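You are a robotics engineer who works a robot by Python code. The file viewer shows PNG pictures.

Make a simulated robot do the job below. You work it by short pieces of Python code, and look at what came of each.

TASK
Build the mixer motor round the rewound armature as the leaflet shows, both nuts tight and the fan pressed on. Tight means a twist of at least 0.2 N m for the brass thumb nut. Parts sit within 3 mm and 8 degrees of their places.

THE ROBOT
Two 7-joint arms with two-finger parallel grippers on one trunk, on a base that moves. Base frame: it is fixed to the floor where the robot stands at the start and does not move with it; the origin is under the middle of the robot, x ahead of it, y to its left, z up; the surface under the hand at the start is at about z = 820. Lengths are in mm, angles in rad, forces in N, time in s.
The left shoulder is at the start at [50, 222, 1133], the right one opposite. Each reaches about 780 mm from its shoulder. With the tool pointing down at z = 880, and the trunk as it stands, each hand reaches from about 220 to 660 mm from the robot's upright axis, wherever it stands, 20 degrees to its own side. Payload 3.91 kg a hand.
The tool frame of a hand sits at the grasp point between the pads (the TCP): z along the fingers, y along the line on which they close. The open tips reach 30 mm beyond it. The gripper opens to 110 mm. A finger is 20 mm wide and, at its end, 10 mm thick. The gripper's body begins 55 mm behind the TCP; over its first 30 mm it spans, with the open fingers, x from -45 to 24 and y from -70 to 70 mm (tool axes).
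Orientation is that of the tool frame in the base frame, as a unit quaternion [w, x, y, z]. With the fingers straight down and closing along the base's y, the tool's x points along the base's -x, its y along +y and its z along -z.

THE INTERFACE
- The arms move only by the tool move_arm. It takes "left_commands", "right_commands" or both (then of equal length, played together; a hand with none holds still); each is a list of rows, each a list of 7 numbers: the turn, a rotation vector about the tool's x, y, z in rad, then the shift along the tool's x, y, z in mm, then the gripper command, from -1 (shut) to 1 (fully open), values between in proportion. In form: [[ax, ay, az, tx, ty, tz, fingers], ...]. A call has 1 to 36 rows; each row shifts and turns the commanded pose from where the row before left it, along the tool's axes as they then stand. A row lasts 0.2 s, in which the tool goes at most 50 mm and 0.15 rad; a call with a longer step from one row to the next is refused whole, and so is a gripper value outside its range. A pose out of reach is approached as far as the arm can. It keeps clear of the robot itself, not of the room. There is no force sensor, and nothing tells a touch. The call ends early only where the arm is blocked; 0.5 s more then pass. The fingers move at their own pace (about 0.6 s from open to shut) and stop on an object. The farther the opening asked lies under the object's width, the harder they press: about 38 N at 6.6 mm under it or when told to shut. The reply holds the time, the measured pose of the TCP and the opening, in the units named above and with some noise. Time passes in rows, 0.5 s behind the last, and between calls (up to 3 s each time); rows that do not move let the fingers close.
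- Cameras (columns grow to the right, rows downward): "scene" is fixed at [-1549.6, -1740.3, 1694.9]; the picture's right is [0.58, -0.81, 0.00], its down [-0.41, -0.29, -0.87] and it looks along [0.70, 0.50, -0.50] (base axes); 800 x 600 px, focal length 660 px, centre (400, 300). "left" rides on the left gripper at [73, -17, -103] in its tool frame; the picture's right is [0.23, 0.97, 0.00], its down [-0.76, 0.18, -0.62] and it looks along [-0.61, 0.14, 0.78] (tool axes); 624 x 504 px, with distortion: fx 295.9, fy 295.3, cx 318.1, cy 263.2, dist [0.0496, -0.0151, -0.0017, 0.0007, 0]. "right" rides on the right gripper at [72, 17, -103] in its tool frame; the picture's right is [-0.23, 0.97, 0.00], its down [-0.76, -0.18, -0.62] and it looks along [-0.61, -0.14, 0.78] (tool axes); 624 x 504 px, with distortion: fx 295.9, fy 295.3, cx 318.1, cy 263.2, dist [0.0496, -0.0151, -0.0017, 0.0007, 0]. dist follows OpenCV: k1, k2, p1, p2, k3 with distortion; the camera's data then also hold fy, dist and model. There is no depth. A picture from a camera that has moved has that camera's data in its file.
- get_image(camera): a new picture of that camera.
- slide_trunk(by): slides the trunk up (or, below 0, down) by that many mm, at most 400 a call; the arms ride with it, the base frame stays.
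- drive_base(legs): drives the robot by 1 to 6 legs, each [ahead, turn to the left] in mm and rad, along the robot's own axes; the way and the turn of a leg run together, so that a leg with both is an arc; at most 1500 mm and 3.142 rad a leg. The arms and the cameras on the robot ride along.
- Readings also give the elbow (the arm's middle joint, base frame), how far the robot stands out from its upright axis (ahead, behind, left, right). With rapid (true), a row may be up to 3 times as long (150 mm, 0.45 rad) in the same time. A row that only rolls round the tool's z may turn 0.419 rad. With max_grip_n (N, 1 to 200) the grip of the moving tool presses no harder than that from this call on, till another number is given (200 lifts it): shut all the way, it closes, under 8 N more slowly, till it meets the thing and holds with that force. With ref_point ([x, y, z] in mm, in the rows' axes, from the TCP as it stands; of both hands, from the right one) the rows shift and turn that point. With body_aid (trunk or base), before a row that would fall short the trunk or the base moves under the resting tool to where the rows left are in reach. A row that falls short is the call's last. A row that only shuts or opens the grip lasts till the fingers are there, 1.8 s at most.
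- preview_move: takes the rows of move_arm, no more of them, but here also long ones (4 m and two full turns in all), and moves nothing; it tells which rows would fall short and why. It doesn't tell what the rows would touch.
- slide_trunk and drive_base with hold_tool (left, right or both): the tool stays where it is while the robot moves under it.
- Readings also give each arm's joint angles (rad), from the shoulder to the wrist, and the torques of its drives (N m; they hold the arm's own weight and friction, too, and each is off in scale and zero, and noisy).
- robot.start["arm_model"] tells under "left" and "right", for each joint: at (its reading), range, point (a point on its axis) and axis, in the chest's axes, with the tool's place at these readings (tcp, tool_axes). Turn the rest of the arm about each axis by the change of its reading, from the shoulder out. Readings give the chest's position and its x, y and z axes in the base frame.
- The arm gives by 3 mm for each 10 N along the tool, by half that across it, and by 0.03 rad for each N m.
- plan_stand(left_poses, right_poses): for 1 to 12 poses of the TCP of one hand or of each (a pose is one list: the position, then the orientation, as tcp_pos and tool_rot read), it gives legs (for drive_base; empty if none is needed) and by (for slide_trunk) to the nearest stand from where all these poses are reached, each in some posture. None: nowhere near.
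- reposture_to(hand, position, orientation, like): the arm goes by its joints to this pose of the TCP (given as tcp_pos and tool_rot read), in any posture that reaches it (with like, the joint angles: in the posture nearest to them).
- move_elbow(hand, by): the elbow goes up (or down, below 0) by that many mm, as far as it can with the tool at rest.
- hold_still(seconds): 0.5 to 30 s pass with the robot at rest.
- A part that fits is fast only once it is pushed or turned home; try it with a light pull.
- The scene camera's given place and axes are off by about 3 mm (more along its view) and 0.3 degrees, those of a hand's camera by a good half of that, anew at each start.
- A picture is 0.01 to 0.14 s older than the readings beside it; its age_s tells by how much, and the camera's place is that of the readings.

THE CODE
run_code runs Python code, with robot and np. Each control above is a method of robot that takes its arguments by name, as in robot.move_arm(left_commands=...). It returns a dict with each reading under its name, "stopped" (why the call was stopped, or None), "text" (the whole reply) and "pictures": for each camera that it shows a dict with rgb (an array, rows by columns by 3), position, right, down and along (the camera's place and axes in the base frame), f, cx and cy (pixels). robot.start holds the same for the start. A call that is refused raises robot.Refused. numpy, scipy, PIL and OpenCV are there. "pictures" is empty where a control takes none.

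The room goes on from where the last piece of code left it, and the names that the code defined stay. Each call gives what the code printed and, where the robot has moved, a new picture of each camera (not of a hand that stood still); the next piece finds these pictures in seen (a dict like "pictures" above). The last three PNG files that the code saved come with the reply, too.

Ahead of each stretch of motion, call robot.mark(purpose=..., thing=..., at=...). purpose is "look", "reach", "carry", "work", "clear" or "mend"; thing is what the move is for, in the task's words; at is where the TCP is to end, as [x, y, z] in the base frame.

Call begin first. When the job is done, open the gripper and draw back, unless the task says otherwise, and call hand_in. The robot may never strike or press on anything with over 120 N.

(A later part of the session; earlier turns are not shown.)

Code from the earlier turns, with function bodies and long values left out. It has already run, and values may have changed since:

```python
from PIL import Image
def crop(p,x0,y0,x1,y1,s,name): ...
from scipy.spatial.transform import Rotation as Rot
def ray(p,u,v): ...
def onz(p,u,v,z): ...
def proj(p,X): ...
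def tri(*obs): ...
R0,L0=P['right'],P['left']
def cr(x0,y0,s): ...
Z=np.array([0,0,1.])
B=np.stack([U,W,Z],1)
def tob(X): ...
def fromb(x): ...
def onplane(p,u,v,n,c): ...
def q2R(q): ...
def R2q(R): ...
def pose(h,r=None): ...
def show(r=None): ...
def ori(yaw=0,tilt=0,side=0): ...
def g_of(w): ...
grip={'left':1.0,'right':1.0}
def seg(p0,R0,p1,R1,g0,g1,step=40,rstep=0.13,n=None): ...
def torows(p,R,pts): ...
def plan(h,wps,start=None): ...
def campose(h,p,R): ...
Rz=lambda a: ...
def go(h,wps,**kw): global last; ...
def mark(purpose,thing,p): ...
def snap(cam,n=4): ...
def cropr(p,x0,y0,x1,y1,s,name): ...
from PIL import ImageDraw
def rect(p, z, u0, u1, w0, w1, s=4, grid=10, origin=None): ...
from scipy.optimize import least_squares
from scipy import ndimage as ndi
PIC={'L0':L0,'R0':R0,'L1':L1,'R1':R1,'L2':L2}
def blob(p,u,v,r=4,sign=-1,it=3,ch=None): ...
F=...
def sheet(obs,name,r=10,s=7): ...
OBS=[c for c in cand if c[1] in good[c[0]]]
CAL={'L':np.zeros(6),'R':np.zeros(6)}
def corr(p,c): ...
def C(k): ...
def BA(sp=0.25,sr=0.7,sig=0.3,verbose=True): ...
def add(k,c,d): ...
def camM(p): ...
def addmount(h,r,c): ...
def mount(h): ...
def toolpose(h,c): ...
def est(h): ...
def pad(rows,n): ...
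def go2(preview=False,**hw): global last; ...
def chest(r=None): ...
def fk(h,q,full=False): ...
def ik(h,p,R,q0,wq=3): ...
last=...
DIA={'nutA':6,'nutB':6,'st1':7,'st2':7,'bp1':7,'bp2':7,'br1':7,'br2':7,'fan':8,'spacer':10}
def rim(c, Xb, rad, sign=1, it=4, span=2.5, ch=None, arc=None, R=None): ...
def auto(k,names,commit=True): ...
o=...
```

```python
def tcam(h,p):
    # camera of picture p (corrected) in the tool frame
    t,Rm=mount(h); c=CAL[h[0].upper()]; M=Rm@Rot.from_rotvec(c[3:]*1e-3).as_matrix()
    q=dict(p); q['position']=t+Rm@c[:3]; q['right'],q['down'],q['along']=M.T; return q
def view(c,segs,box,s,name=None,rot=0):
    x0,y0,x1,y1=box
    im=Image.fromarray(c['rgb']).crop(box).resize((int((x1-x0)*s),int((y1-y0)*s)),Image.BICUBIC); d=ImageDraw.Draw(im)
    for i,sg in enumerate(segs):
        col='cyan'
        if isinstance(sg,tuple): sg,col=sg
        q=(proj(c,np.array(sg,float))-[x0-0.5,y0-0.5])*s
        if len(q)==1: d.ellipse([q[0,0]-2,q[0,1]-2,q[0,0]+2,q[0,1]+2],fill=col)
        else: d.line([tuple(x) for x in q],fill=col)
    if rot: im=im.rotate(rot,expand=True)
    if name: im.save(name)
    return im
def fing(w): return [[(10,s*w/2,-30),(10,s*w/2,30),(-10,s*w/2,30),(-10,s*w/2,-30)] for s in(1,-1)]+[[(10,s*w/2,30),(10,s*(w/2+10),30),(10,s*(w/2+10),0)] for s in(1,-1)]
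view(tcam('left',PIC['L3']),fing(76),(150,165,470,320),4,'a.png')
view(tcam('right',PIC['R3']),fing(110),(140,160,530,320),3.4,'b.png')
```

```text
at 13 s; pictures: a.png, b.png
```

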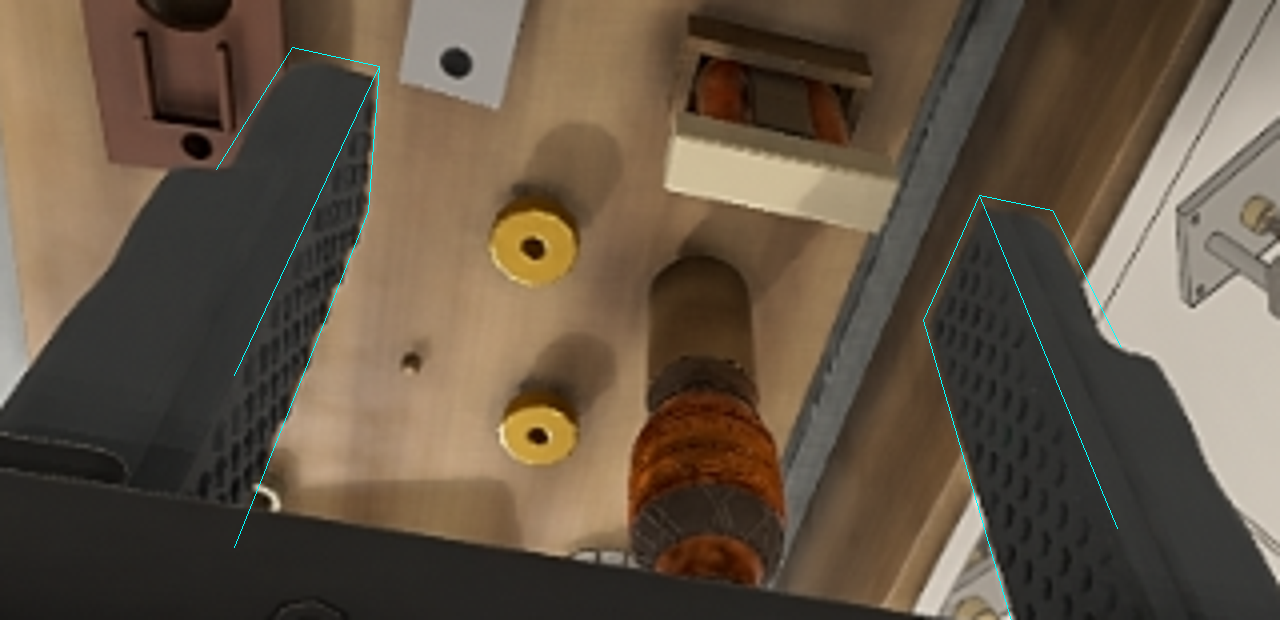

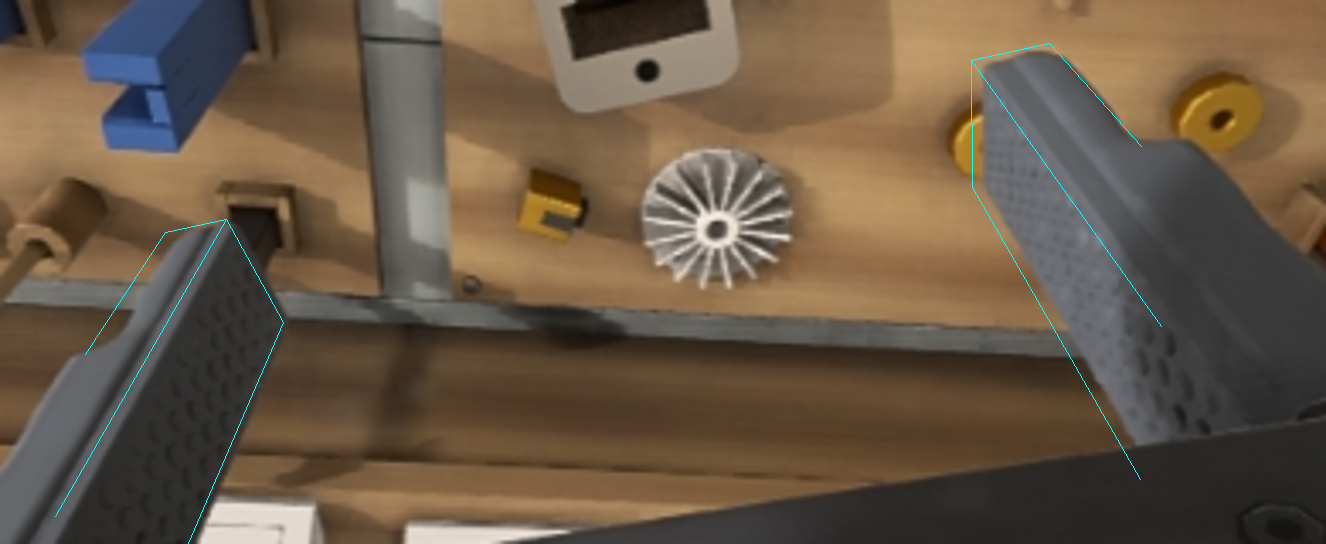

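```python
FO=[]
c=cr(150,165,4)
FO+=[('left',(-10,-38,30),c(367,210),.6),('left',(-10,38,30),c(925,322),.6),('left',(9,-38,30),c(374,75),1.5),('left',(9,38,30),c(983,207),1.5)]
c=cr(140,160,3.4)
FO+=[('right',(-10,-55,30),c(282,322),.6),('right',(-10,55,30),c(985,187),.6),('right',(9,-55,30),c(223,222),1.5),('right',(9,55,30),c(982,68),1.5)]
def BA(sp=0.2,sr=0.5,sig=0.2,verbose=True,last_n=100):
    cnt={}
    for o in OBS: cnt[o[1]]=cnt.get(o[1],0)+1
    O=[o for o in OBS if cnt[o[1]]>1]
    names=sorted({o[1] for o in O}); pics=sorted({o[0] for o in O})
    x0=np.concatenate([CAL['L'],CAL['R'],np.zeros(6*len(pics))]+[F[n] for n in names]); off=12+6*len(pics)
    by={k:[o for o in O if o[0]==k] for k in pics}; idx={k:[names.index(o[1]) for o in by[k]] for k in pics}; uv={k:np.array([o[2:4] for o in by[k]]) for k in pics}
    mt={h:mount(h) for h in ('left','right')}
    def res(x):
        out=[]; XX=x[off:].reshape(-1,3)@B.T
        for i,k in enumerate(pics):
            c=(x[:6] if k[0]=='L' else x[6:12])+x[12+6*i:18+6*i]
            out.append(((proj(corr(PIC[k],c),XX[idx[k]])-uv[k])/sig).ravel())
        for h,X,q,s_ in FO:
            c=x[:6] if h=='left' else x[6:12]; t,Rm=mt[h]
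            p=dict(L0,position=t,right=Rm[:,0],down=Rm[:,1],along=Rm[:,2]); out.append((proj(corr(p,c),np.array(X,float))[0]-q)/s_)
        out.append(x[:12]/np.tile([1.7,1.7,2.2,3,3,3],2)); out.append(x[12:off]/np.tile([sp]*3+[sr]*3,len(pics)))
        out.append((x[off:]-x0[off:])/200)
        return np.concatenate(out)
    s=least_squares(res,x0,loss='soft_l1',f_scale=2,max_nfev=25); x=s.x
    sd=np.sqrt(np.diag(np.linalg.inv(s.jac.T@s.jac)))
    CAL['L'],CAL['R']=x[:6],x[6:12]
    for i,n in enumerate(names):
        F[n]=x[off+3*i:off+3*i+3]
        if verbose is True or (verbose and n in verbose): print(n,F[n],'sd',sd[off+3*i:off+3*i+3])
    print('calL',x[:6],sd[:6]);print('calR',x[6:12],sd[6:12])
    r=res(x); j=0
    for i,k in enumerate(pics):
        rr=r[j:j+2*len(by[k])].reshape(-1,2)*sig; j+=2*len(by[k])
        bad=[(o[1],e.round(1).tolist()) for o,e in zip(by[k],rr) if np.abs(e).max()>0.6]
        if bad or k in list(PIC)[-last_n:]: print(k,'d',x[12+6*i:18+6*i],'rms',np.sqrt((rr**2).mean()).round(2),bad)
    print('fingers',r[j:j+2*len(FO)].round(1))
BA()
def circ(X,r,n=40):
    a=np.linspace(0,2*np.pi,n); return (np.array(X)+r*np.stack([np.cos(a),np.sin(a),0*a],1))@B.T
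def boxtop(cu,cw,z,lu,lw,yaw=0):
    return (np.array([[-lu,-lw,0],[lu,-lw,0],[lu,lw,0],[-lu,lw,0],[-lu,-lw,0]])/2@Rz(yaw).T+[cu,cw,z])@B.T
sc=(F['st1']+F['st2'])/2; d=F['st2']-F['st1']; sy=np.degrees(np.arctan2(d[1],d[0])); print(sc,sy,np.linalg.norm(d))
rect(C('R3'),sc[2],640,770,-160,-50,8,10).save('a.png')
view(C('L1'),[boxtop(*sc,110,54,sy),boxtop(*sc[:2],sc[2]-36,110,54,sy)],(150,85,240,190),10,'b.png')
```

```text
bp1 [668.61 110.03 846.06] sd [0.31 0.33 0.69]
bp2 [662.03 197.44 846.07] sd [0.35 0.31 0.66]
br1 [733.29 152.54 854.01] sd [0.3  0.3  0.64]
br2 [739.76 240.   853.93] sd [0.33 0.33 0.79]
bush [524.08  57.08 845.44] sd [0.32 0.33 0.64]
fan [812.31 -61.56 837.2 ] sd [0.7  0.35 1.15]
nutA [760.18  95.38 839.83] sd [0.3  0.29 0.67]
nutB [772.82  24.67 839.55] sd [0.33 0.32 0.71]
sc1 [485.07  -6.53 830.8 ] sd [0.32 0.35 0.65]
sc2 [485.56 120.98 830.58] sd [0.37 0.35 0.6 ]
sc3 [562.59  -6.64 830.58] sd [0.31 0.33 0.69]
sc4 [563.16 120.53 830.35] sd [0.34 0.32 0.62]
shL [524.03 101.9  901.78] sd [0.31 0.31 0.71]
shR [524.29  13.38 901.85] sd [0.32 0.33 0.58]
spacer [682.79 -31.66 833.35] sd [0.32 0.29 0.72]
st1 [ 660.68 -118.79  861.66] sd [0.31 0.29 0.68]
st2 [744.72 -93.47 861.74] sd [0.47 0.33 0.92]
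tipL [524.48 101.23 997.95] sd [0.29 0.25 0.61]
calL [-0.09 -0.31 -0.73  2.56  0.72  0.76] [0.27 0.3  0.56 1.19 0.88 1.06]
calR [ 0.49 -2.8   0.15  1.75  1.08 -0.98] [0.35 0.29 0.49 1.19 1.18 1.02]
L0 d [-0.09 -0.04 -0.07 -0.   -0.28 -0.1 ] rms 0.12 []
L1 d [-0.05  0.03  0.02  0.03 -0.24  0.27] rms 0.07 []
L3 d [ 0.12 -0.05  0.04  0.09  0.58 -0.11] rms 0.1 []
R0 d [-0.12  0.17 -0.04 -0.61 -0.78  0.37] rms 0.16 []
R1 d [ 0.13 -0.06 -0.11  0.28  0.94 -0.17] rms 0.12 []
R3 d [ 0.08 -0.25  0.02  0.43  0.03 -0.15] rms 0.08 []
fingers [-0.3  0.8  0.5  0.   0.5 -0.2 -0.5 -0.7  0.8  0.6 -2.5  0.1  1.3  0.5 -0.3 -0.5]
[ 702.7  -106.13  861.7 ] 16.76422211763302 87.77082386721935
at 13 s; pictures: a.png, b.png
```

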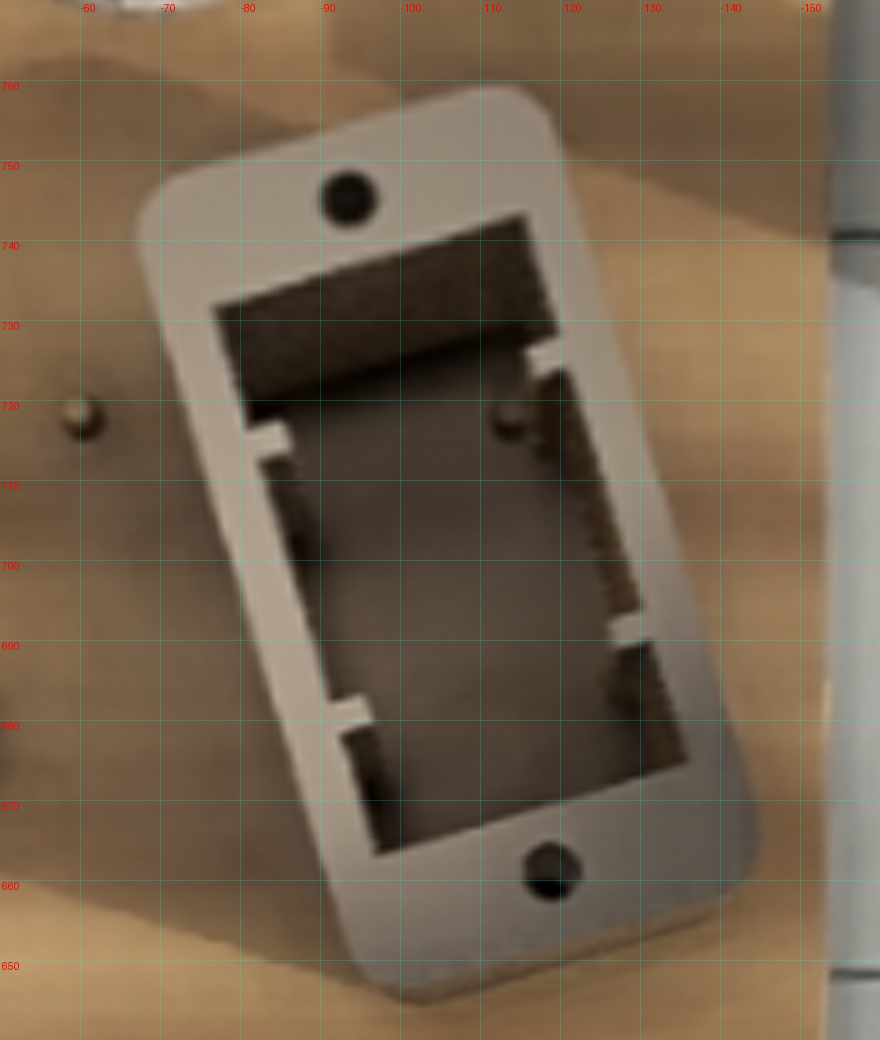

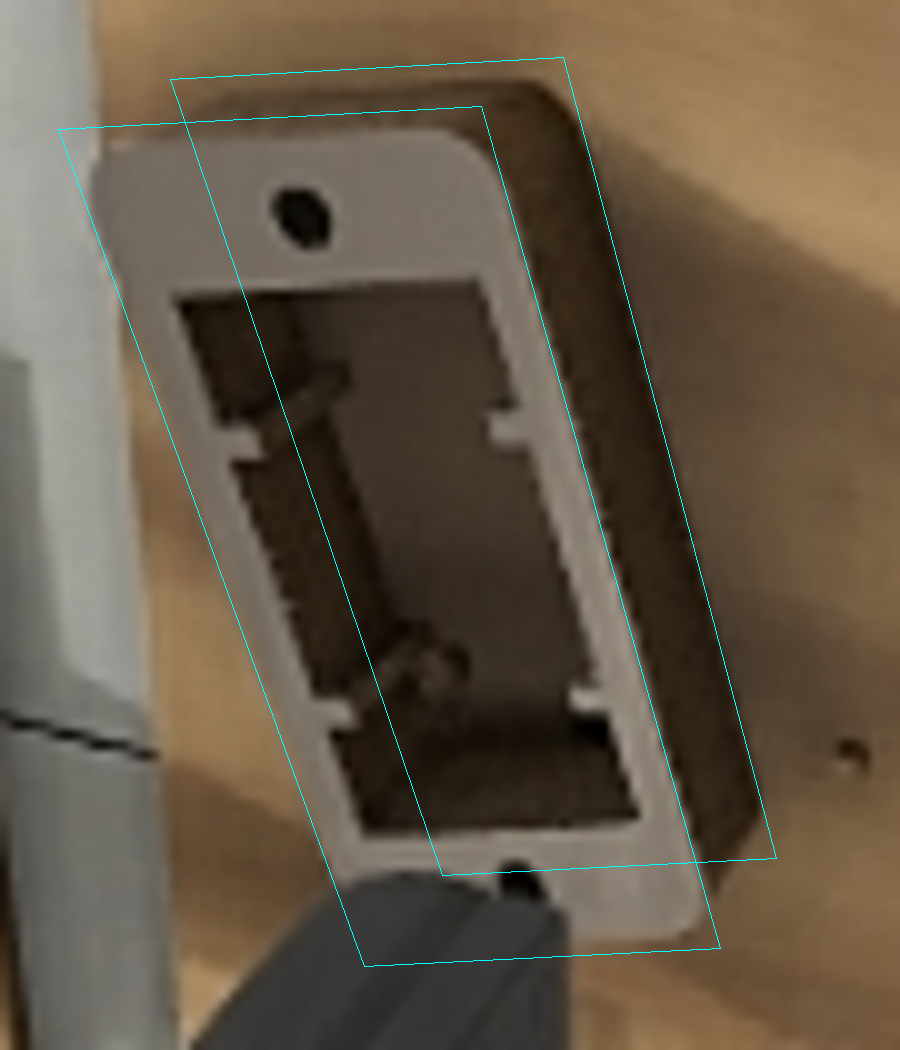

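```python
gp=(sc[0],sc[1],876.7)
mark('reach','stator frame',gp)
go2(right=[dict(p=(sc[0],sc[1],920),R=ori(sy),g=g_of(72),n=4),dict(p=(sc[0],sc[1],884),n=2),dict(p=gp,n=2)])
```

```text
right n 8 at [ 703.7  -106.41  877.11] err [ 1.   -0.28  0.41] rot [-0.12 -0.17 -0.08] width 72.2 q [ 1.5   0.55 -1.69  1.5   1.52 -1.41  0.66] tq [13.4   0.5   4.55  0.13 -0.16  0.12  0.03]
stopped None chest [209.9, -37.6, 1134.4] t 15.3
at 15 s; pictures: scene, right
```

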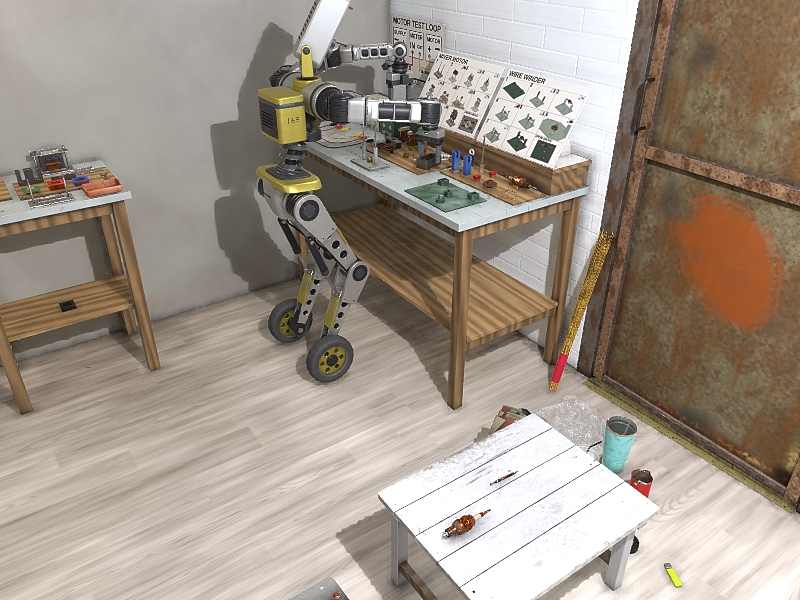

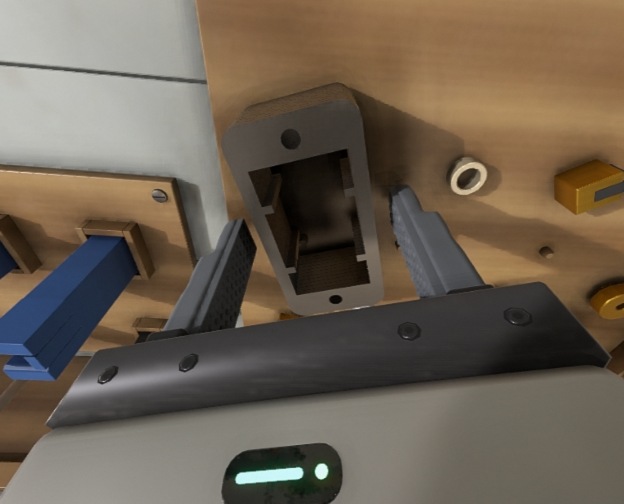

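```python
PIC['R4']=snap('right'); print(tob(toolpose('right',PIC['R4'])[0]))
o=auto('R4',['st1','st2','spacer']); BA(verbose=['st1','st2','spacer'],last_n=1)
def setgrip(h,g,n=1,**kw):
    global last
    last=robot.move_arm(**{h+'_commands':[[0,0,0,0,0,0,g]]*n},**kw); grip[h]=g
    print('width',last[h+'_width'],'at',tob(est(h)[0]),'tq',np.array(last[h+'_joint torques']))
setgrip('right',-1)
PIC['R5']=snap('right'); c=C('R5'); p,R=toolpose('right',c if False else PIC['R5'])
for n in ('st1','st2'):
    uv,X,r,e=rim(c,F[n],3.65); print(n,uv,X,2*r,e,'tool',R.T@(fromb(X)-p))
```

```text
[ 703.75 -106.42  877.01]
R4 st1 [ 661.43 -118.38  861.66] dia 7.39 0.1
R4 st2 [745.3  -93.03 861.74] dia 7.16 0.09
R4 spacer [683.7  -30.82 833.35] dia 11.22 0.1
spacer [683.01 -31.44 834.04] sd [0.28 0.26 0.56]
st1 [ 660.9  -118.59  862.07] sd [0.29 0.25 0.6 ]
st2 [744.91 -93.26 861.86] sd [0.42 0.25 0.6 ]
calL [-0.15 -0.41 -1.08  1.54  1.08  0.72] [0.27 0.29 0.54 1.06 0.86 1.03]
calR [ 0.26 -3.13 -0.05  0.19  2.09 -0.74] [0.3  0.26 0.46 0.89 1.   0.99]
R4 d [-0.1  -0.18 -0.07  0.13 -0.1  -0.09] rms 0.06 []
fingers [-0.   0.8  0.2 -0.1  0.6 -0.1 -0.6 -0.7  1.2  0.8 -2.7  0.4  1.5  0.7 -0.4 -0.3]
width 53.4 at [ 703.7  -106.2   876.82] tq [13.44  0.62  4.92 -0.07  0.02  0.11  0.01]
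st1 [289.16 139.3 ] [ 661.17 -118.64  862.07] 7.360243738198418 0.09669556315914243 tool [44.34  0.36 14.68]
st2 [334.44 299.39] [745.17 -93.28 861.86] 7.1573600543820675 0.08773273859162603 tool [-43.41   0.5   15.04]
at 16 s; pictures: scene, right
```

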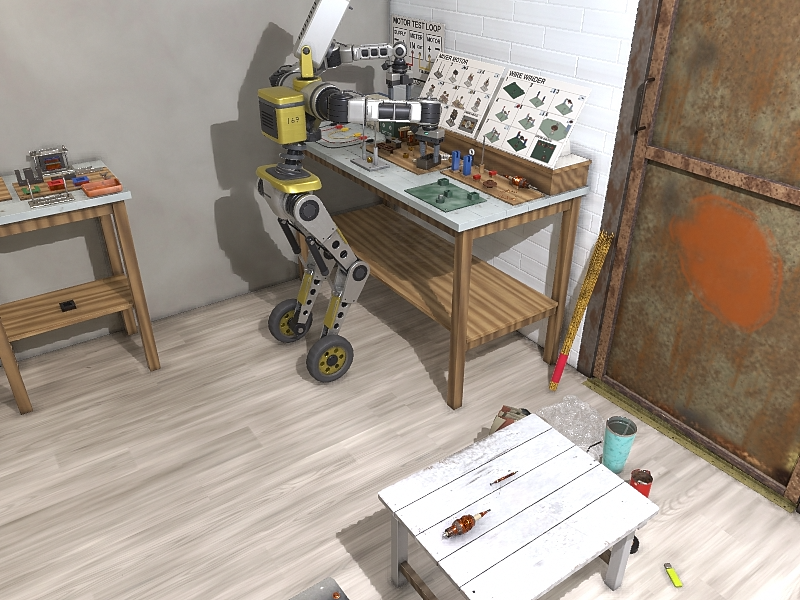

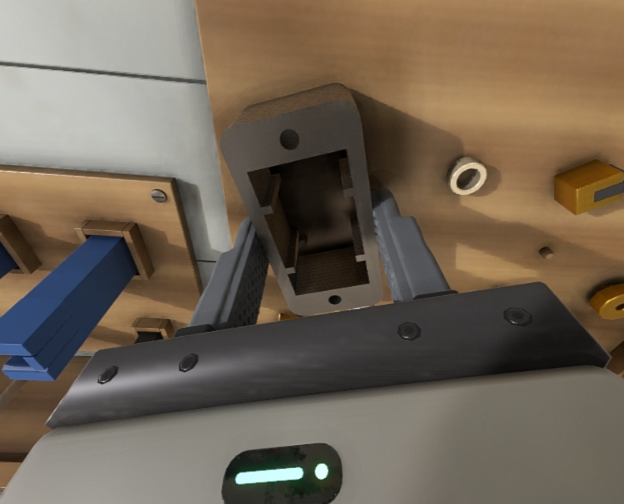

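```python
def curve(h,p1,R1,up0=60,up1=30,g=None,step=36,rstep=0.12,r0=0.15,r1=0.9,via=None,yawdelta=None,g0f=0.1):
    p,R=est(h); p0=tob(p); p1=np.array(p1,float)
    ctrl=[p0,p0+[0,0,up0]]+([np.array(v,float) for v in via] if via else [])+[p1+[0,0,up1],p1]
    from math import comb
    k=len(ctrl)-1; t=np.linspace(0,1,400); Pn=sum(comb(k,i)*((1-t)**(k-i)*t**i)[:,None]*ctrl[i] for i in range(k+1))
    s=np.r_[0,np.cumsum(np.linalg.norm(np.diff(Pn,axis=0),axis=1))]
    if yawdelta is None: rv=Rot.from_matrix(R1@R.T).as_rotvec(); Rf=lambda f:Rot.from_rotvec(rv*f).as_matrix()@R; ang=np.linalg.norm(rv)
    else:
        rv=Rot.from_matrix(R1@(Rz(yawdelta)@R).T).as_rotvec(); Rf=lambda f:Rot.from_rotvec(rv*f).as_matrix()@Rz(yawdelta*f)@R; ang=abs(np.radians(yawdelta))
    g0=grip[h]; g=g0 if g is None else g
    for n in range(2,37):
        x=np.arange(n+1)/n; v=np.minimum(np.minimum((np.arange(n)+0.7)/2.2,(n-np.arange(n)-0.5)/2.8),1); f=np.r_[0,np.cumsum(v)]/v.sum()
        fr=np.clip((f-r0)/(r1-r0),0,1)
        if np.diff(f).max()*s[-1]<=step and np.diff(fr).max()*ang<=rstep: break
    return [dict(p=np.array([np.interp(f[i]*s[-1],s,Pn[:,j]) for j in range(3)]),R=Rf(fr[i]),g=g0+(g-g0)*float(np.clip((f[i]-g0f)/(0.8-g0f),0,1)),n=1) for i in range(1,n+1)]
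def pw(w): print(np.array([x['p'] for x in w]).round().tolist())
MC=np.array([524.3,57.5,0]); MY=90.1
Rp=ori(MY); inh=np.array([0.45,0.43,14.9])
tp=MC+[0,0,1001+14+36]-tob(Rp@inh)
w=curve('right',tp,Rp,up0=230,up1=45); pw(w)
mark('carry','stator frame',tp)
go2(right=w)
```

```text
[[704.0, -106.0, 885.0], [703.0, -105.0, 905.0], [700.0, -103.0, 931.0], [695.0, -99.0, 956.0], [689.0, -92.0, 980.0], [679.0, -84.0, 1002.0], [668.0, -73.0, 1023.0], [655.0, -61.0, 1041.0], [639.0, -47.0, 1057.0], [623.0, -32.0, 1070.0], [605.0, -16.0, 1079.0], [586.0, 1.0, 1085.0], [568.0, 19.0, 1088.0], [549.0, 36.0, 1087.0], [532.0, 51.0, 1080.0], [525.0, 57.0, 1070.0], [525.0, 58.0, 1066.0]]
right n 17 at [ 525.52   59.28 1064.83] err [ 0.79  1.32 -1.07] rot [ 0.    0.02 -0.14] width 53.4 q [ 1.84  0.2  -1.41  1.87  1.89 -1.69  0.13] tq [12.62  2.    6.15 -2.63 -0.1   0.   -0.03]
stopped None chest [209.7, -37.5, 1133.4] t 20.1
at 20 s; pictures: scene, right
```

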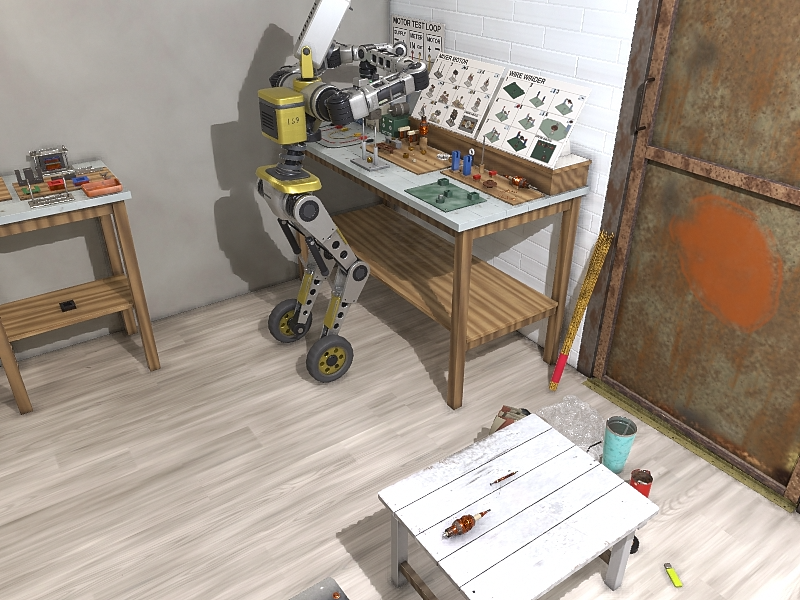

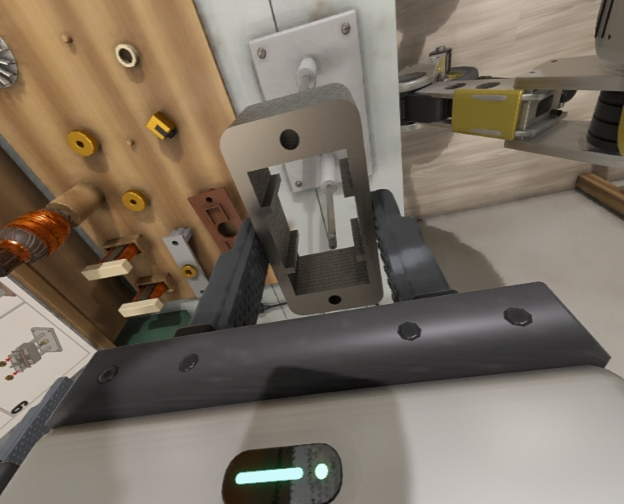

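```python
PIC['R6']=snap('right'); c=C('R6'); print(tob(toolpose('right',PIC['R6'])[0]))
def rod(X,r,z0,z1,c):
    X=np.array(X,float); d=fromb(X)-c['position']; n=tob(np.cross(d,Z)); n/=np.linalg.norm(n)
    return [np.array([[*(X+s*r*n)[:2],z0],[*(X+s*r*n)[:2],z1]])@B.T for s in(1,-1)]
def rods(c): 
    out=[]
    for w in(-44,44):
        X=MC+Rz(MY)@[w,0,0]; out+=rod(X,3,902,998,c)+[circ(X+[0,0,902],8),circ(X+[0,0,998],3)]
    return out
sg=rods(c)+[circ(F[n],3.5) for n in('sc1','sc2','sc3','sc4')]
view(c,sg,(245,5,365,110),10,'a.png'); view(c,sg,(270,145,370,265),10,'b.png')
print(auto('R6',['nutA','nutB','spacer','br1'],False))
for n,z in (('st1',14.68),('st2',15.04)):
    p,R=toolpose('right',PIC['R6']); X=tob(p+R@[44 if n=='st1' else -43.5,.4,z]); print(rim(c,X,3.65))
```

```text
[ 525.37   59.13 1064.79]
R6 nutA [758.66  96.57 840.48] dia 6.46 0.1
R6 nutB [771.49  26.62 840.22] dia 6.82 0.09
R6 spacer [681.87 -29.73 834.04] dia 11.07 0.1
R6 br1 [731.8  153.62 854.63] dia 7.31 0.09
[('R6', 'nutA', np.float64(132.7677461394082), np.float64(201.52162054811407)), ('R6', 'nutB', np.float64(79.65374689275905), np.float64(143.7328557400425)), ('R6', 'spacer', np.float64(125.14076720674723), np.float64(55.62002085676676)), ('R6', 'br1', np.float64(174.74539399323186), np.float64(242.79542504403122))]
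(array([289.14, 139.3 ]), array([ 525.14,   14.95, 1050.11]), np.float64(3.6588101751832696), np.float64(0.04998805010270697))
(array([334.42, 299.38]), array([ 525.07,  102.71, 1049.75]), np.float64(3.571078562521197), np.float64(0.049986027769433755))
at 20 s; pictures: a.png, b.png
```

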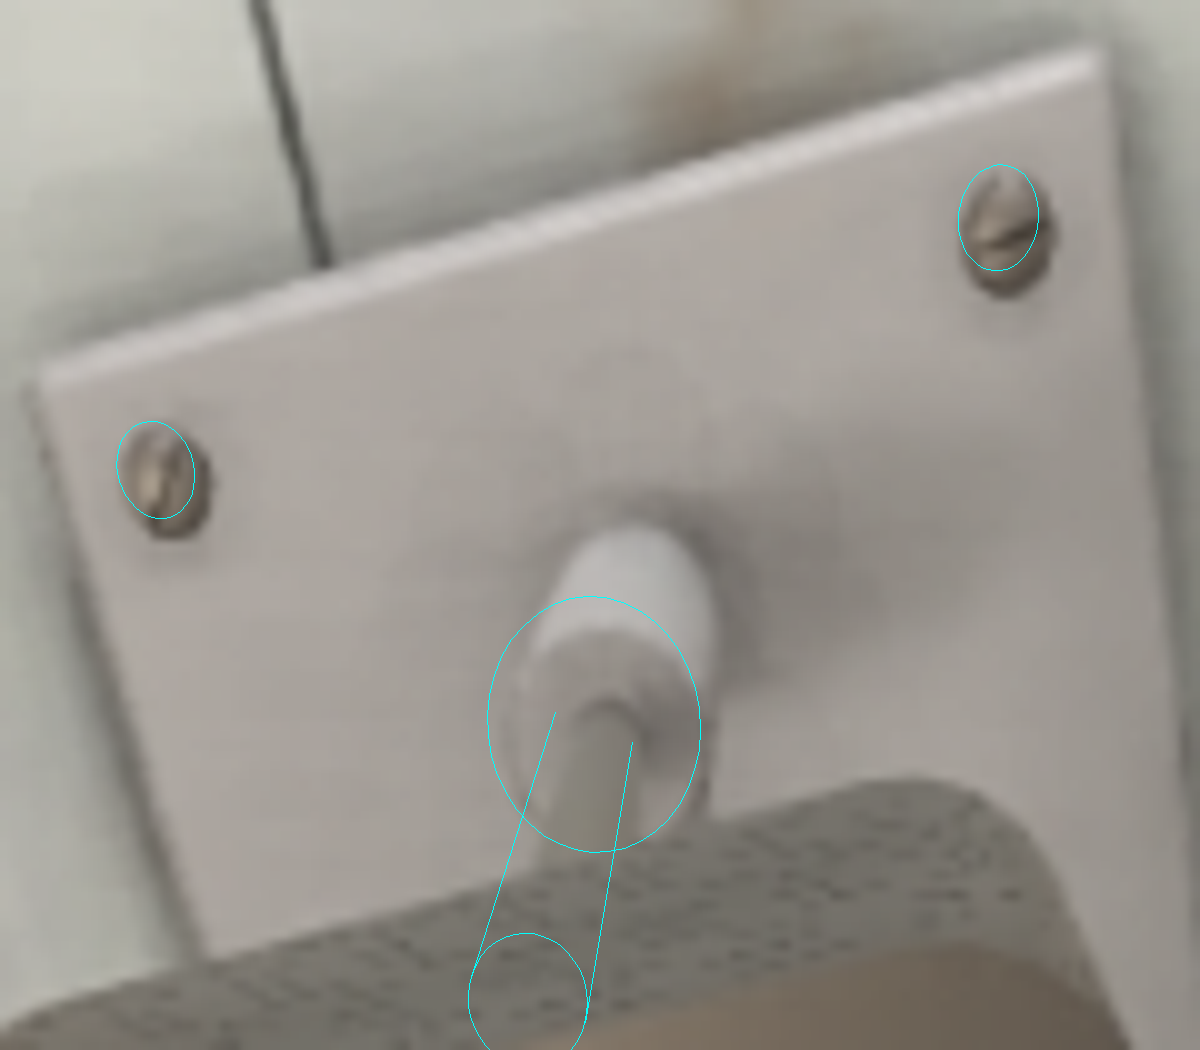

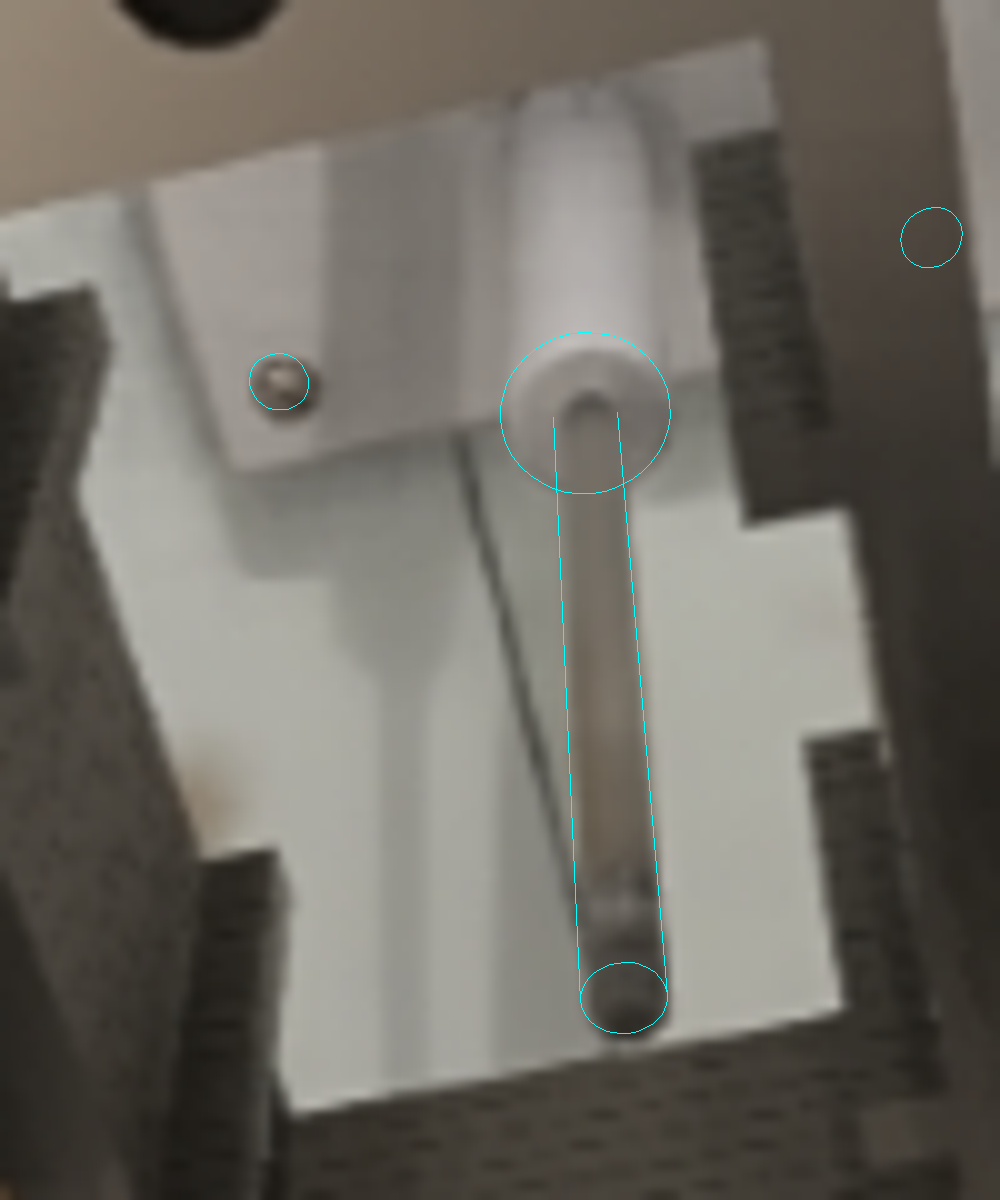

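```python
auto('R6',['nutA','nutB','spacer','br1'])
add('R6',cr(245,5,10),dict(sc3=(167,482),sc1=(1007,237),shR=(607,742)))
add('R6',cr(270,145,10),dict(sc4=(286,387),shL=(590,420),tipL=(626,997)))
BA(last_n=3)
c=C('R6');p,R=toolpose('right',PIC['R6']); tc=tcam('right',PIC['R6'])
hs=[onplane(tc,*uv,[0,0,1],z) for uv,z in (((289.14,139.3),14.7),((334.42,299.38),15.0))]; print(hs,np.linalg.norm(hs[0]-hs[1]),[tob(p+R@x) for x in hs])
```

```text
R6 nutA [758.66  96.57 840.48] dia 6.46 0.1
R6 nutB [771.49  26.62 840.22] dia 6.82 0.09
R6 spacer [681.87 -29.73 834.04] dia 11.07 0.1
R6 br1 [731.8  153.62 854.63] dia 7.31 0.09
bp1 [668.46 110.24 846.58] sd [0.26 0.3  0.57]
bp2 [662.03 197.72 846.36] sd [0.3  0.27 0.55]
br1 [733.22 152.81 854.41] sd [0.27 0.26 0.49]
br2 [739.77 240.24 854.36] sd [0.3  0.3  0.63]
bush [523.96  57.35 845.64] sd [0.25 0.26 0.56]
fan [812.33 -61.46 837.4 ] sd [0.68 0.31 1.07]
nutA [760.1   95.58 840.24] sd [0.26 0.26 0.51]
nutB [772.7   25.03 840.09] sd [0.3  0.27 0.55]
sc1 [484.85  -6.11 831.01] sd [0.23 0.23 0.56]
sc2 [485.45 121.31 830.69] sd [0.3  0.27 0.52]
sc3 [562.44  -6.52 830.76] sd [0.23 0.22 0.57]
sc4 [563.13 120.79 830.56] sd [0.26 0.24 0.51]
shL [524.   102.02 901.65] sd [0.25 0.26 0.64]
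shR [523.91  13.69 902.02] sd [0.23 0.21 0.49]
spacer [682.61 -31.28 833.93] sd [0.24 0.21 0.53]
st1 [ 660.43 -118.59  861.9 ] sd [0.25 0.22 0.59]
st2 [744.61 -93.3  861.8 ] sd [0.4  0.24 0.61]
tipL [524.26 101.31 998.13] sd [0.23 0.22 0.5 ]
calL [-0.13 -0.52 -1.18  1.51  1.    1.45] [0.26 0.29 0.47 0.94 0.82 0.85]
calR [ 0.61 -2.99 -0.78  1.43  0.21 -0.38] [0.26 0.25 0.42 0.85 0.72 0.74]
R4 d [-0.17 -0.39  0.    0.25 -0.19 -0.12] rms 0.06 []
R6 d [-0.13  0.11 -0.41  0.22 -0.6   0.17] rms 0.14 []
fingers [-0.   1.3  0.1  0.1  0.6  0.1 -0.7 -0.6  2.1  0.7 -3.3  0.2  1.9  0.7 -0.7 -0.3]
[array([44.48,  0.38, 14.7 ]), array([-43.58,   0.39,  15.  ])] 88.06346422009129 [array([ 524.98,   14.66, 1050.09]), array([ 525.  ,  102.72, 1049.79])]
at 20 s; pictures: none, as the robot has not moved
```

```python
MC=np.array([524.1,57.6,0]); MY=89.95; Rp=ori(MY)
def tgt(Xb,R,inh): return np.array(Xb,float)-tob(R@inh)
inh=np.array([0.45,0.39,14.85])
go2(right=[dict(p=tgt(MC+[0,0,1004+36],Rp,inh),R=Rp,n=2)])
p,R=est('right'); e=[tob(p+R@x) for x in hs]; print(e)
if np.linalg.norm((e[0]+e[1])[:2]/2-MC[:2])<0.7:
    go2(right=[dict(p=tgt(MC+[0,0,993+36],Rp,inh),R=Rp,n=4)])
```

```text
right n 2 at [ 524.42   58.06 1056.11] err [-0.07  0.01  1.26] rot [-0.   -0.05  0.11] width 53.4 q [ 1.82  0.21 -1.43  1.88  1.87 -1.68  0.14] tq [12.95  1.9   6.34 -2.21 -0.07  0.    0.01]
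stopped None chest [209.7, -37.5, 1133.4] t 21.3
[array([ 524.04,   13.66, 1041.26]), array([ 523.94,  101.73, 1040.96])]
right n 4 at [ 524.53   56.84 1044.41] err [ 0.04 -1.21  0.56] rot [ 0.03 -0.07  0.23] width 53.4 q [ 1.8   0.21 -1.44  1.9   1.84 -1.66  0.15] tq [12.31  1.79  6.25 -2.39 -0.11 -0.08  0.01]
stopped None chest [209.7, -37.5, 1133.4] t 22.6
at 23 s; pictures: scene, right
```

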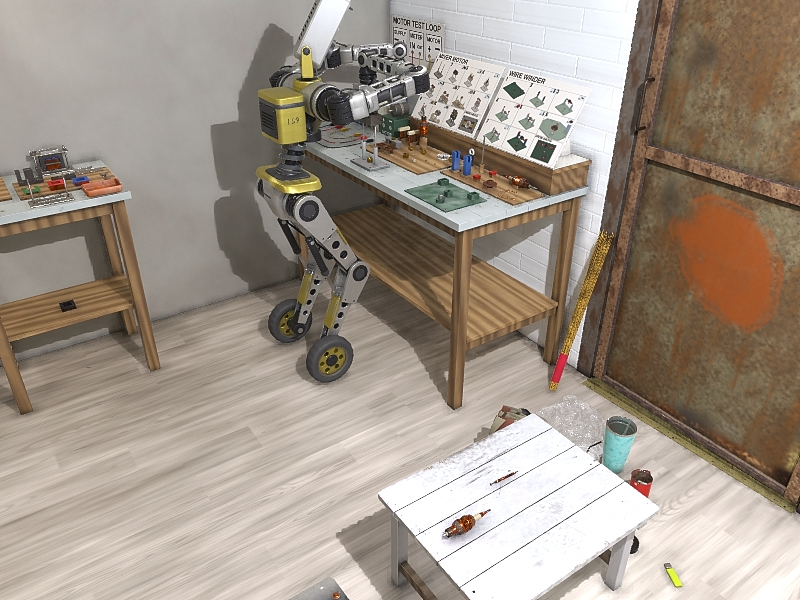

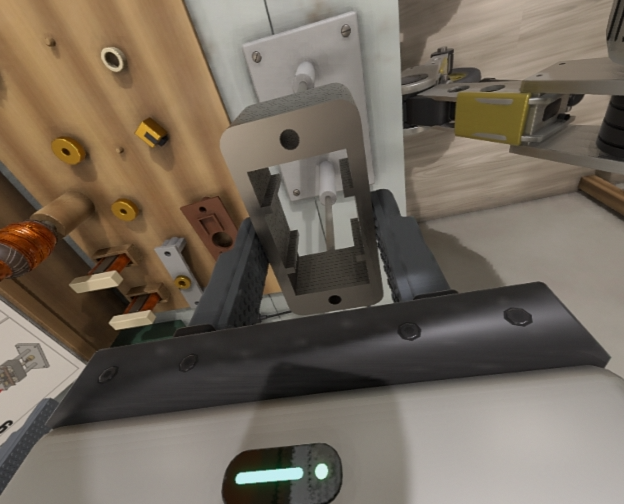

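```python
def inhand(h,pts,rad):
    p_=snap(h,2); p,R=toolpose(h,p_); c=corr(p_,CAL[h[0].upper()])
    for x in pts:
        uv,X,r,e=rim(c,tob(p+R@np.array(x)),rad); print('uv',uv,'bench',X,'tool',R.T@(fromb(X)-p),'dia',round(2*r,2))
inhand('right',hs,3.65)
go2(right=[dict(p=tgt(MC+[0,-0.3,965+36],Rp,inh),R=Rp,n=4)])
inhand('right',hs,3.65)
```

```text
uv [289.15 139.32] bench [ 524.4    12.33 1029.68] tool [44.6   0.01 14.7 ] dia 7.39
uv [334.41 299.39] bench [ 524.12  100.52 1029.41] tool [-43.58   0.04  15.  ] dia 7.17
right n 4 at [ 523.85   59.8  1015.87] err [-0.64  2.05  0.02] rot [-0.33  0.21 -0.39] width 53.4 q [ 1.75  0.2  -1.49  1.92  1.78 -1.62  0.17] tq [13.19  2.05  6.83 -1.25 -0.05  0.01 -0.05]
stopped None chest [209.8, -37.4, 1133.4] t 23.9
uv [289.15 139.34] bench [ 523.47   15.15 1001.32] tool [44.47  0.05 14.7 ] dia 7.38
uv [334.53 299.39] bench [ 524.05  103.44 1000.5 ] tool [-43.82   0.16  15.  ] dia 7.31
at 24 s; pictures: scene, right
```

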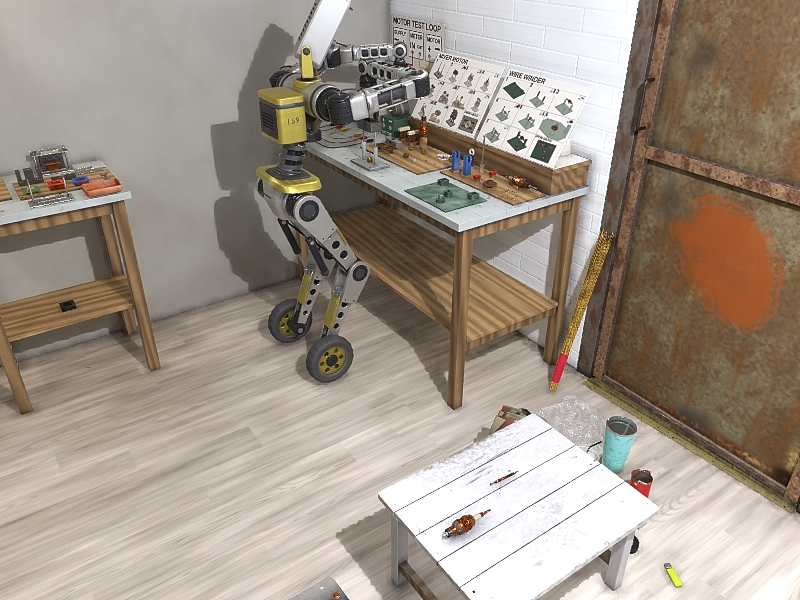

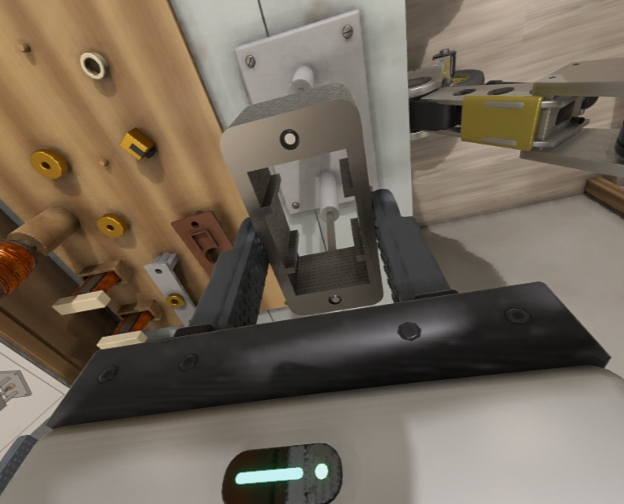

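```python
def pnp(h,p_,names,extra=(),sp=1.5,sr=5):
    c=corr(p_,CAL[h[0].upper()]); d=np.zeros(6)
    for it in range(2):
        cc=corr(c,d); uv=[rim(cc,F[n],DIA[n]/2)[0] for n in names]+[e[1] for e in extra]; X=np.array([F[n] for n in names]+[e[0] for e in extra])@B.T
        s=least_squares(lambda x:np.r_[((proj(corr(c,x),X)-uv)/0.2).ravel(),x/np.r_[[sp]*3,[sr]*3]],d,loss='soft_l1'); d=s.x
    cc=corr(c,d); print('pnp shift uwz',tob(cc['position']-c['position']),'rot mrad',d[3:],'res',(s.fun[:-6]*0.2).round(1))
    return cc
p_=snap('right'); print(tob(toolpose('right',p_)[0]),tob(pose('right')[0]),tob(fk('right',last['right_joint angles'])[0]))
cc=pnp('right',p_,['nutA','nutB','spacer','br1','bp1'])
c=corr(p_,CAL['R'])
for x in (c,cc): print([tob(onz(x,*uv,1000.8)) for uv in ((289.15,139.34),(334.53,299.39))])
sg=rods(c)+[circ(F[n],3.5) for n in('sc1','sc2','sc3','sc4')]
view(c,sg,(235,10,365,160),8,'a.png'); view(c,sg,(280,160,370,315),8,'b.png')
```

```text
[ 523.93   59.71 1015.75] [ 524.77   58.8  1014.6 ] [ 524.15   57.86 1015.35]
pnp shift uwz [ 0.93 -1.2  -1.14] rot mrad [0.07 0.65 3.95] res [-0.1 -0.1  0.2  0.1  0.  -0.1 -0.   0.  -0.1  0. ]
[array([ 523.55,   15.28, 1000.8 ]), array([ 524.  ,  103.14, 1000.8 ])]
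[array([ 524.04,   13.82, 1000.8 ]), array([ 524.73,  100.85, 1000.8 ])]
at 24 s; pictures: a.png, b.png
```

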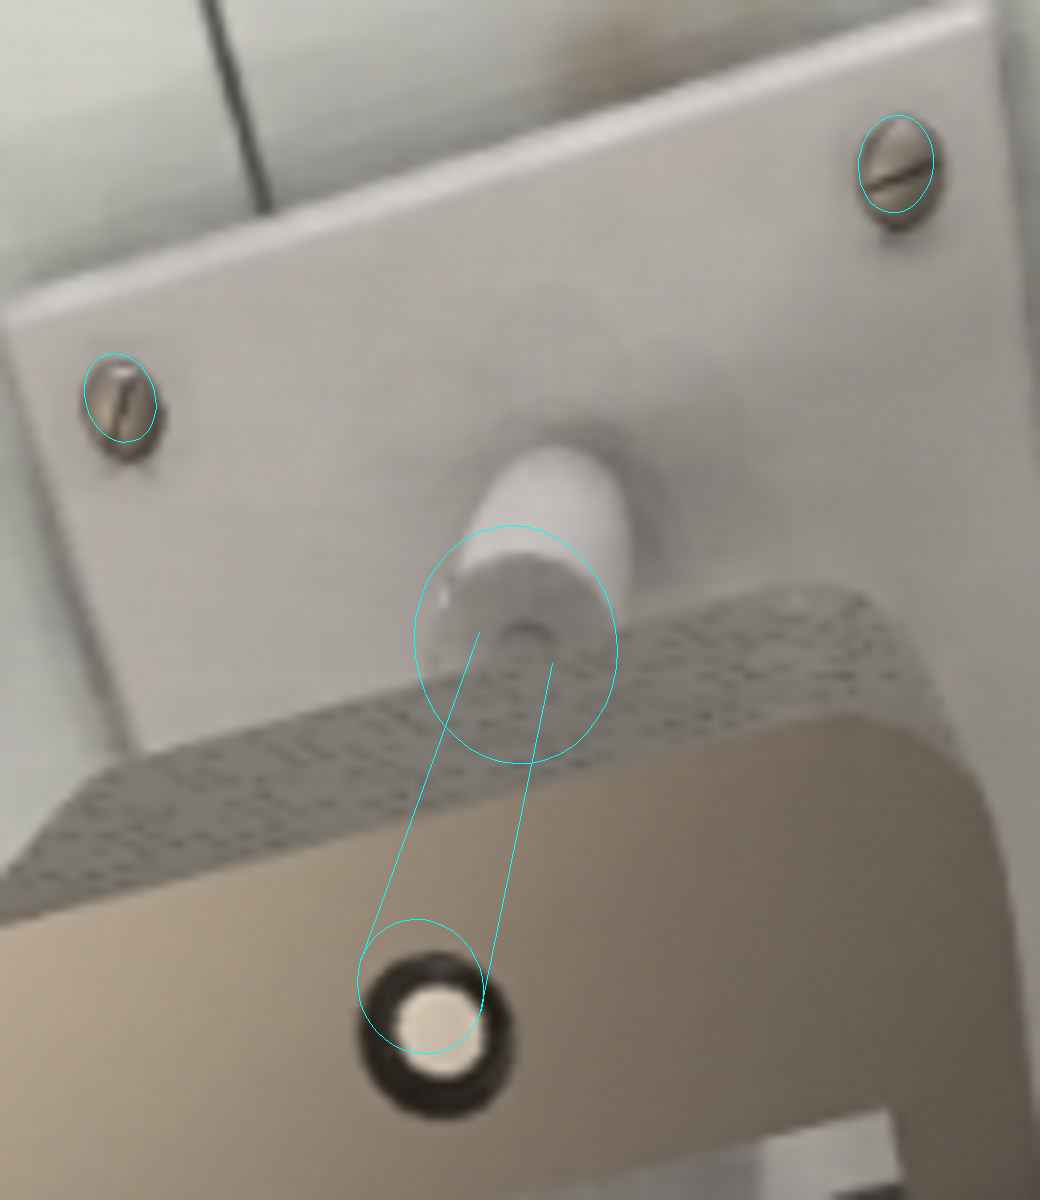

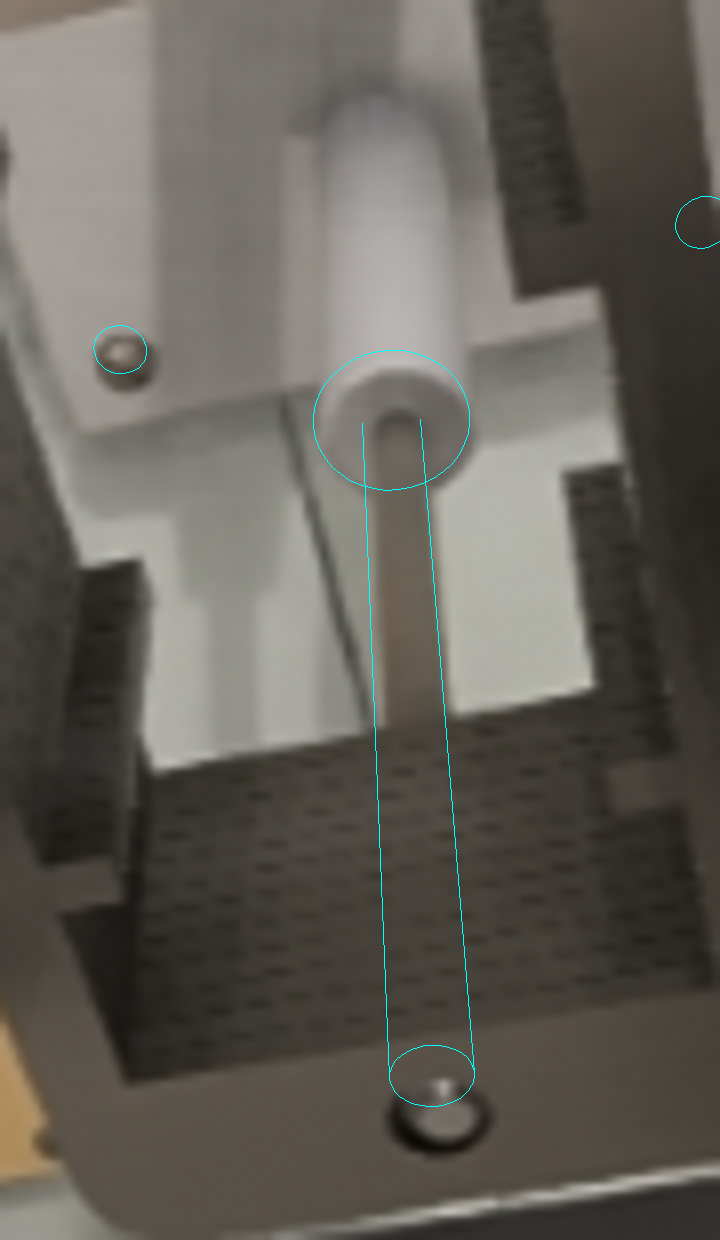

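```python
def fkr(h,q,cp,cR):
    global last
    keep=last; last={'chest position':cp,'chest axes':cR}
    try: return fk(h,q)
    finally: last=keep
ST=robot.start
RD={'L0':(ST['left_joint angles'],ST['chest position'],ST['chest axes']),'R0':(ST['right_joint angles'],ST['chest position'],ST['chest axes']),
'L1':([2.014,0.211,-1.326,1.379,1.962,-1.96,1.302],[209.2,-36.6,1132.9],[[0.9422,-0.3352,-0.0002],[0.3352,0.9422,0.0002],[0.0001,-0.0002,1.0]]),
'R1':([-0.307,2.22,0.789,1.761,-0.873,1.784,-2.519],[209.2,-36.6,1132.9],[[0.9422,-0.3352,-0.0002],[0.3352,0.9422,0.0002],[0.0001,-0.0002,1.0]]),
'L2':([2.042,0.326,-1.691,1.726,1.098,-1.386,1.246],[209.7,-36.5,1133.1],[[0.942,-0.3355,0.0],[0.3355,0.942,0.0],[0.0,0.0,1.0]])}
PIC['R7']=p_; RD['R7']=(last['right_joint angles'],last['chest position'],last['chest axes'])
PIC['L7']=snap('left'); RD['L7']=(last['left_joint angles'],last['chest position'],last['chest axes'])
for k,v in sorted(RD.items()):
    h='left' if k[0]=='L' else 'right'; p,R=fkr(h,*v); c=PIC[k]
    print(k,R.T@(c['position']-p),(Rot.from_matrix(R.T@camM(c)@mount(h)[1].T).as_rotvec()*1e3))
p,R=fk('right',last['right_joint angles']); print([tob(p+R@x) for x in hs])
print(last['text']); print(open('printed.txt').read()[:300])
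```

```text
L0 [  72.24  -16.57 -103.33] [ 2.01  1.37 -0.72]
L1 [  72.63  -15.99 -102.79] [ 0.71  2.34 -0.36]
L2 [  72.71  -16.52 -102.87] [-0.59  1.66  0.55]
L7 [  74.07  -16.25 -101.63] [ 1.5  -0.32  2.39]
R0 [  72.07   18.42 -103.59] [-0.81 -0.12  0.24]
R1 [  71.77   17.45 -104.41] [-0.68  1.2   2.23]
R7 [  70.22   17.37 -104.11] [ 1.09 -0.49 -1.06]
[array([ 523.3 ,   13.29, 1000.94]), array([ 524.07,  101.35, 1000.08])]
clock: 23.9
left_tcp_pos: [799.9, -65.8, 1031.5]
left_tool_rot: [-0.001, 0.817, 0.577, 0.0]
left_width: 76.0
left_joint angles: [1.819, 0.415, -1.721, 1.059, 1.789, -1.641, -0.934]
left_joint torques: [14.28, -0.35, 5.39, -2.45, -0.19, -0.05, 0.08]
left_elbow: [622.1, 157.1, 1198.1]
right_tcp_pos: [514.1, -120.6, 1014.6]
right_tool_rot: [-0.005, -0.573, 0.82, 0.001]
right_width: 53.4
right_joint angles: [1.751, 0.204, -1.492, 1.92, 1.782, -1.623, 0.166]
right_joint torques: [13.19, 2.05, 6.83, -1.25, -0.05, 0.01, -0.05]
right_elbow: [440.2, -397.5, 1184.8]
right joints allow a turn about the tool's z of: [3.491, -3.142]
trunk travel left (down, up): [-375.0, 107.0]
robot x, y, heading: [208.0, -33.1, -0.339]
stands out: [622.0, 293.0, 391.0, 316.0]
chest position: [209.8, -37.4, 1133.4]
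chest axes: [[0.9421, -0.3355, -0.0004], [0.3355, 0.9421, -0.0002], [0.0004, 0.0, 1.0]]
at 24 s; pictures: none, as the robot has not moved
```

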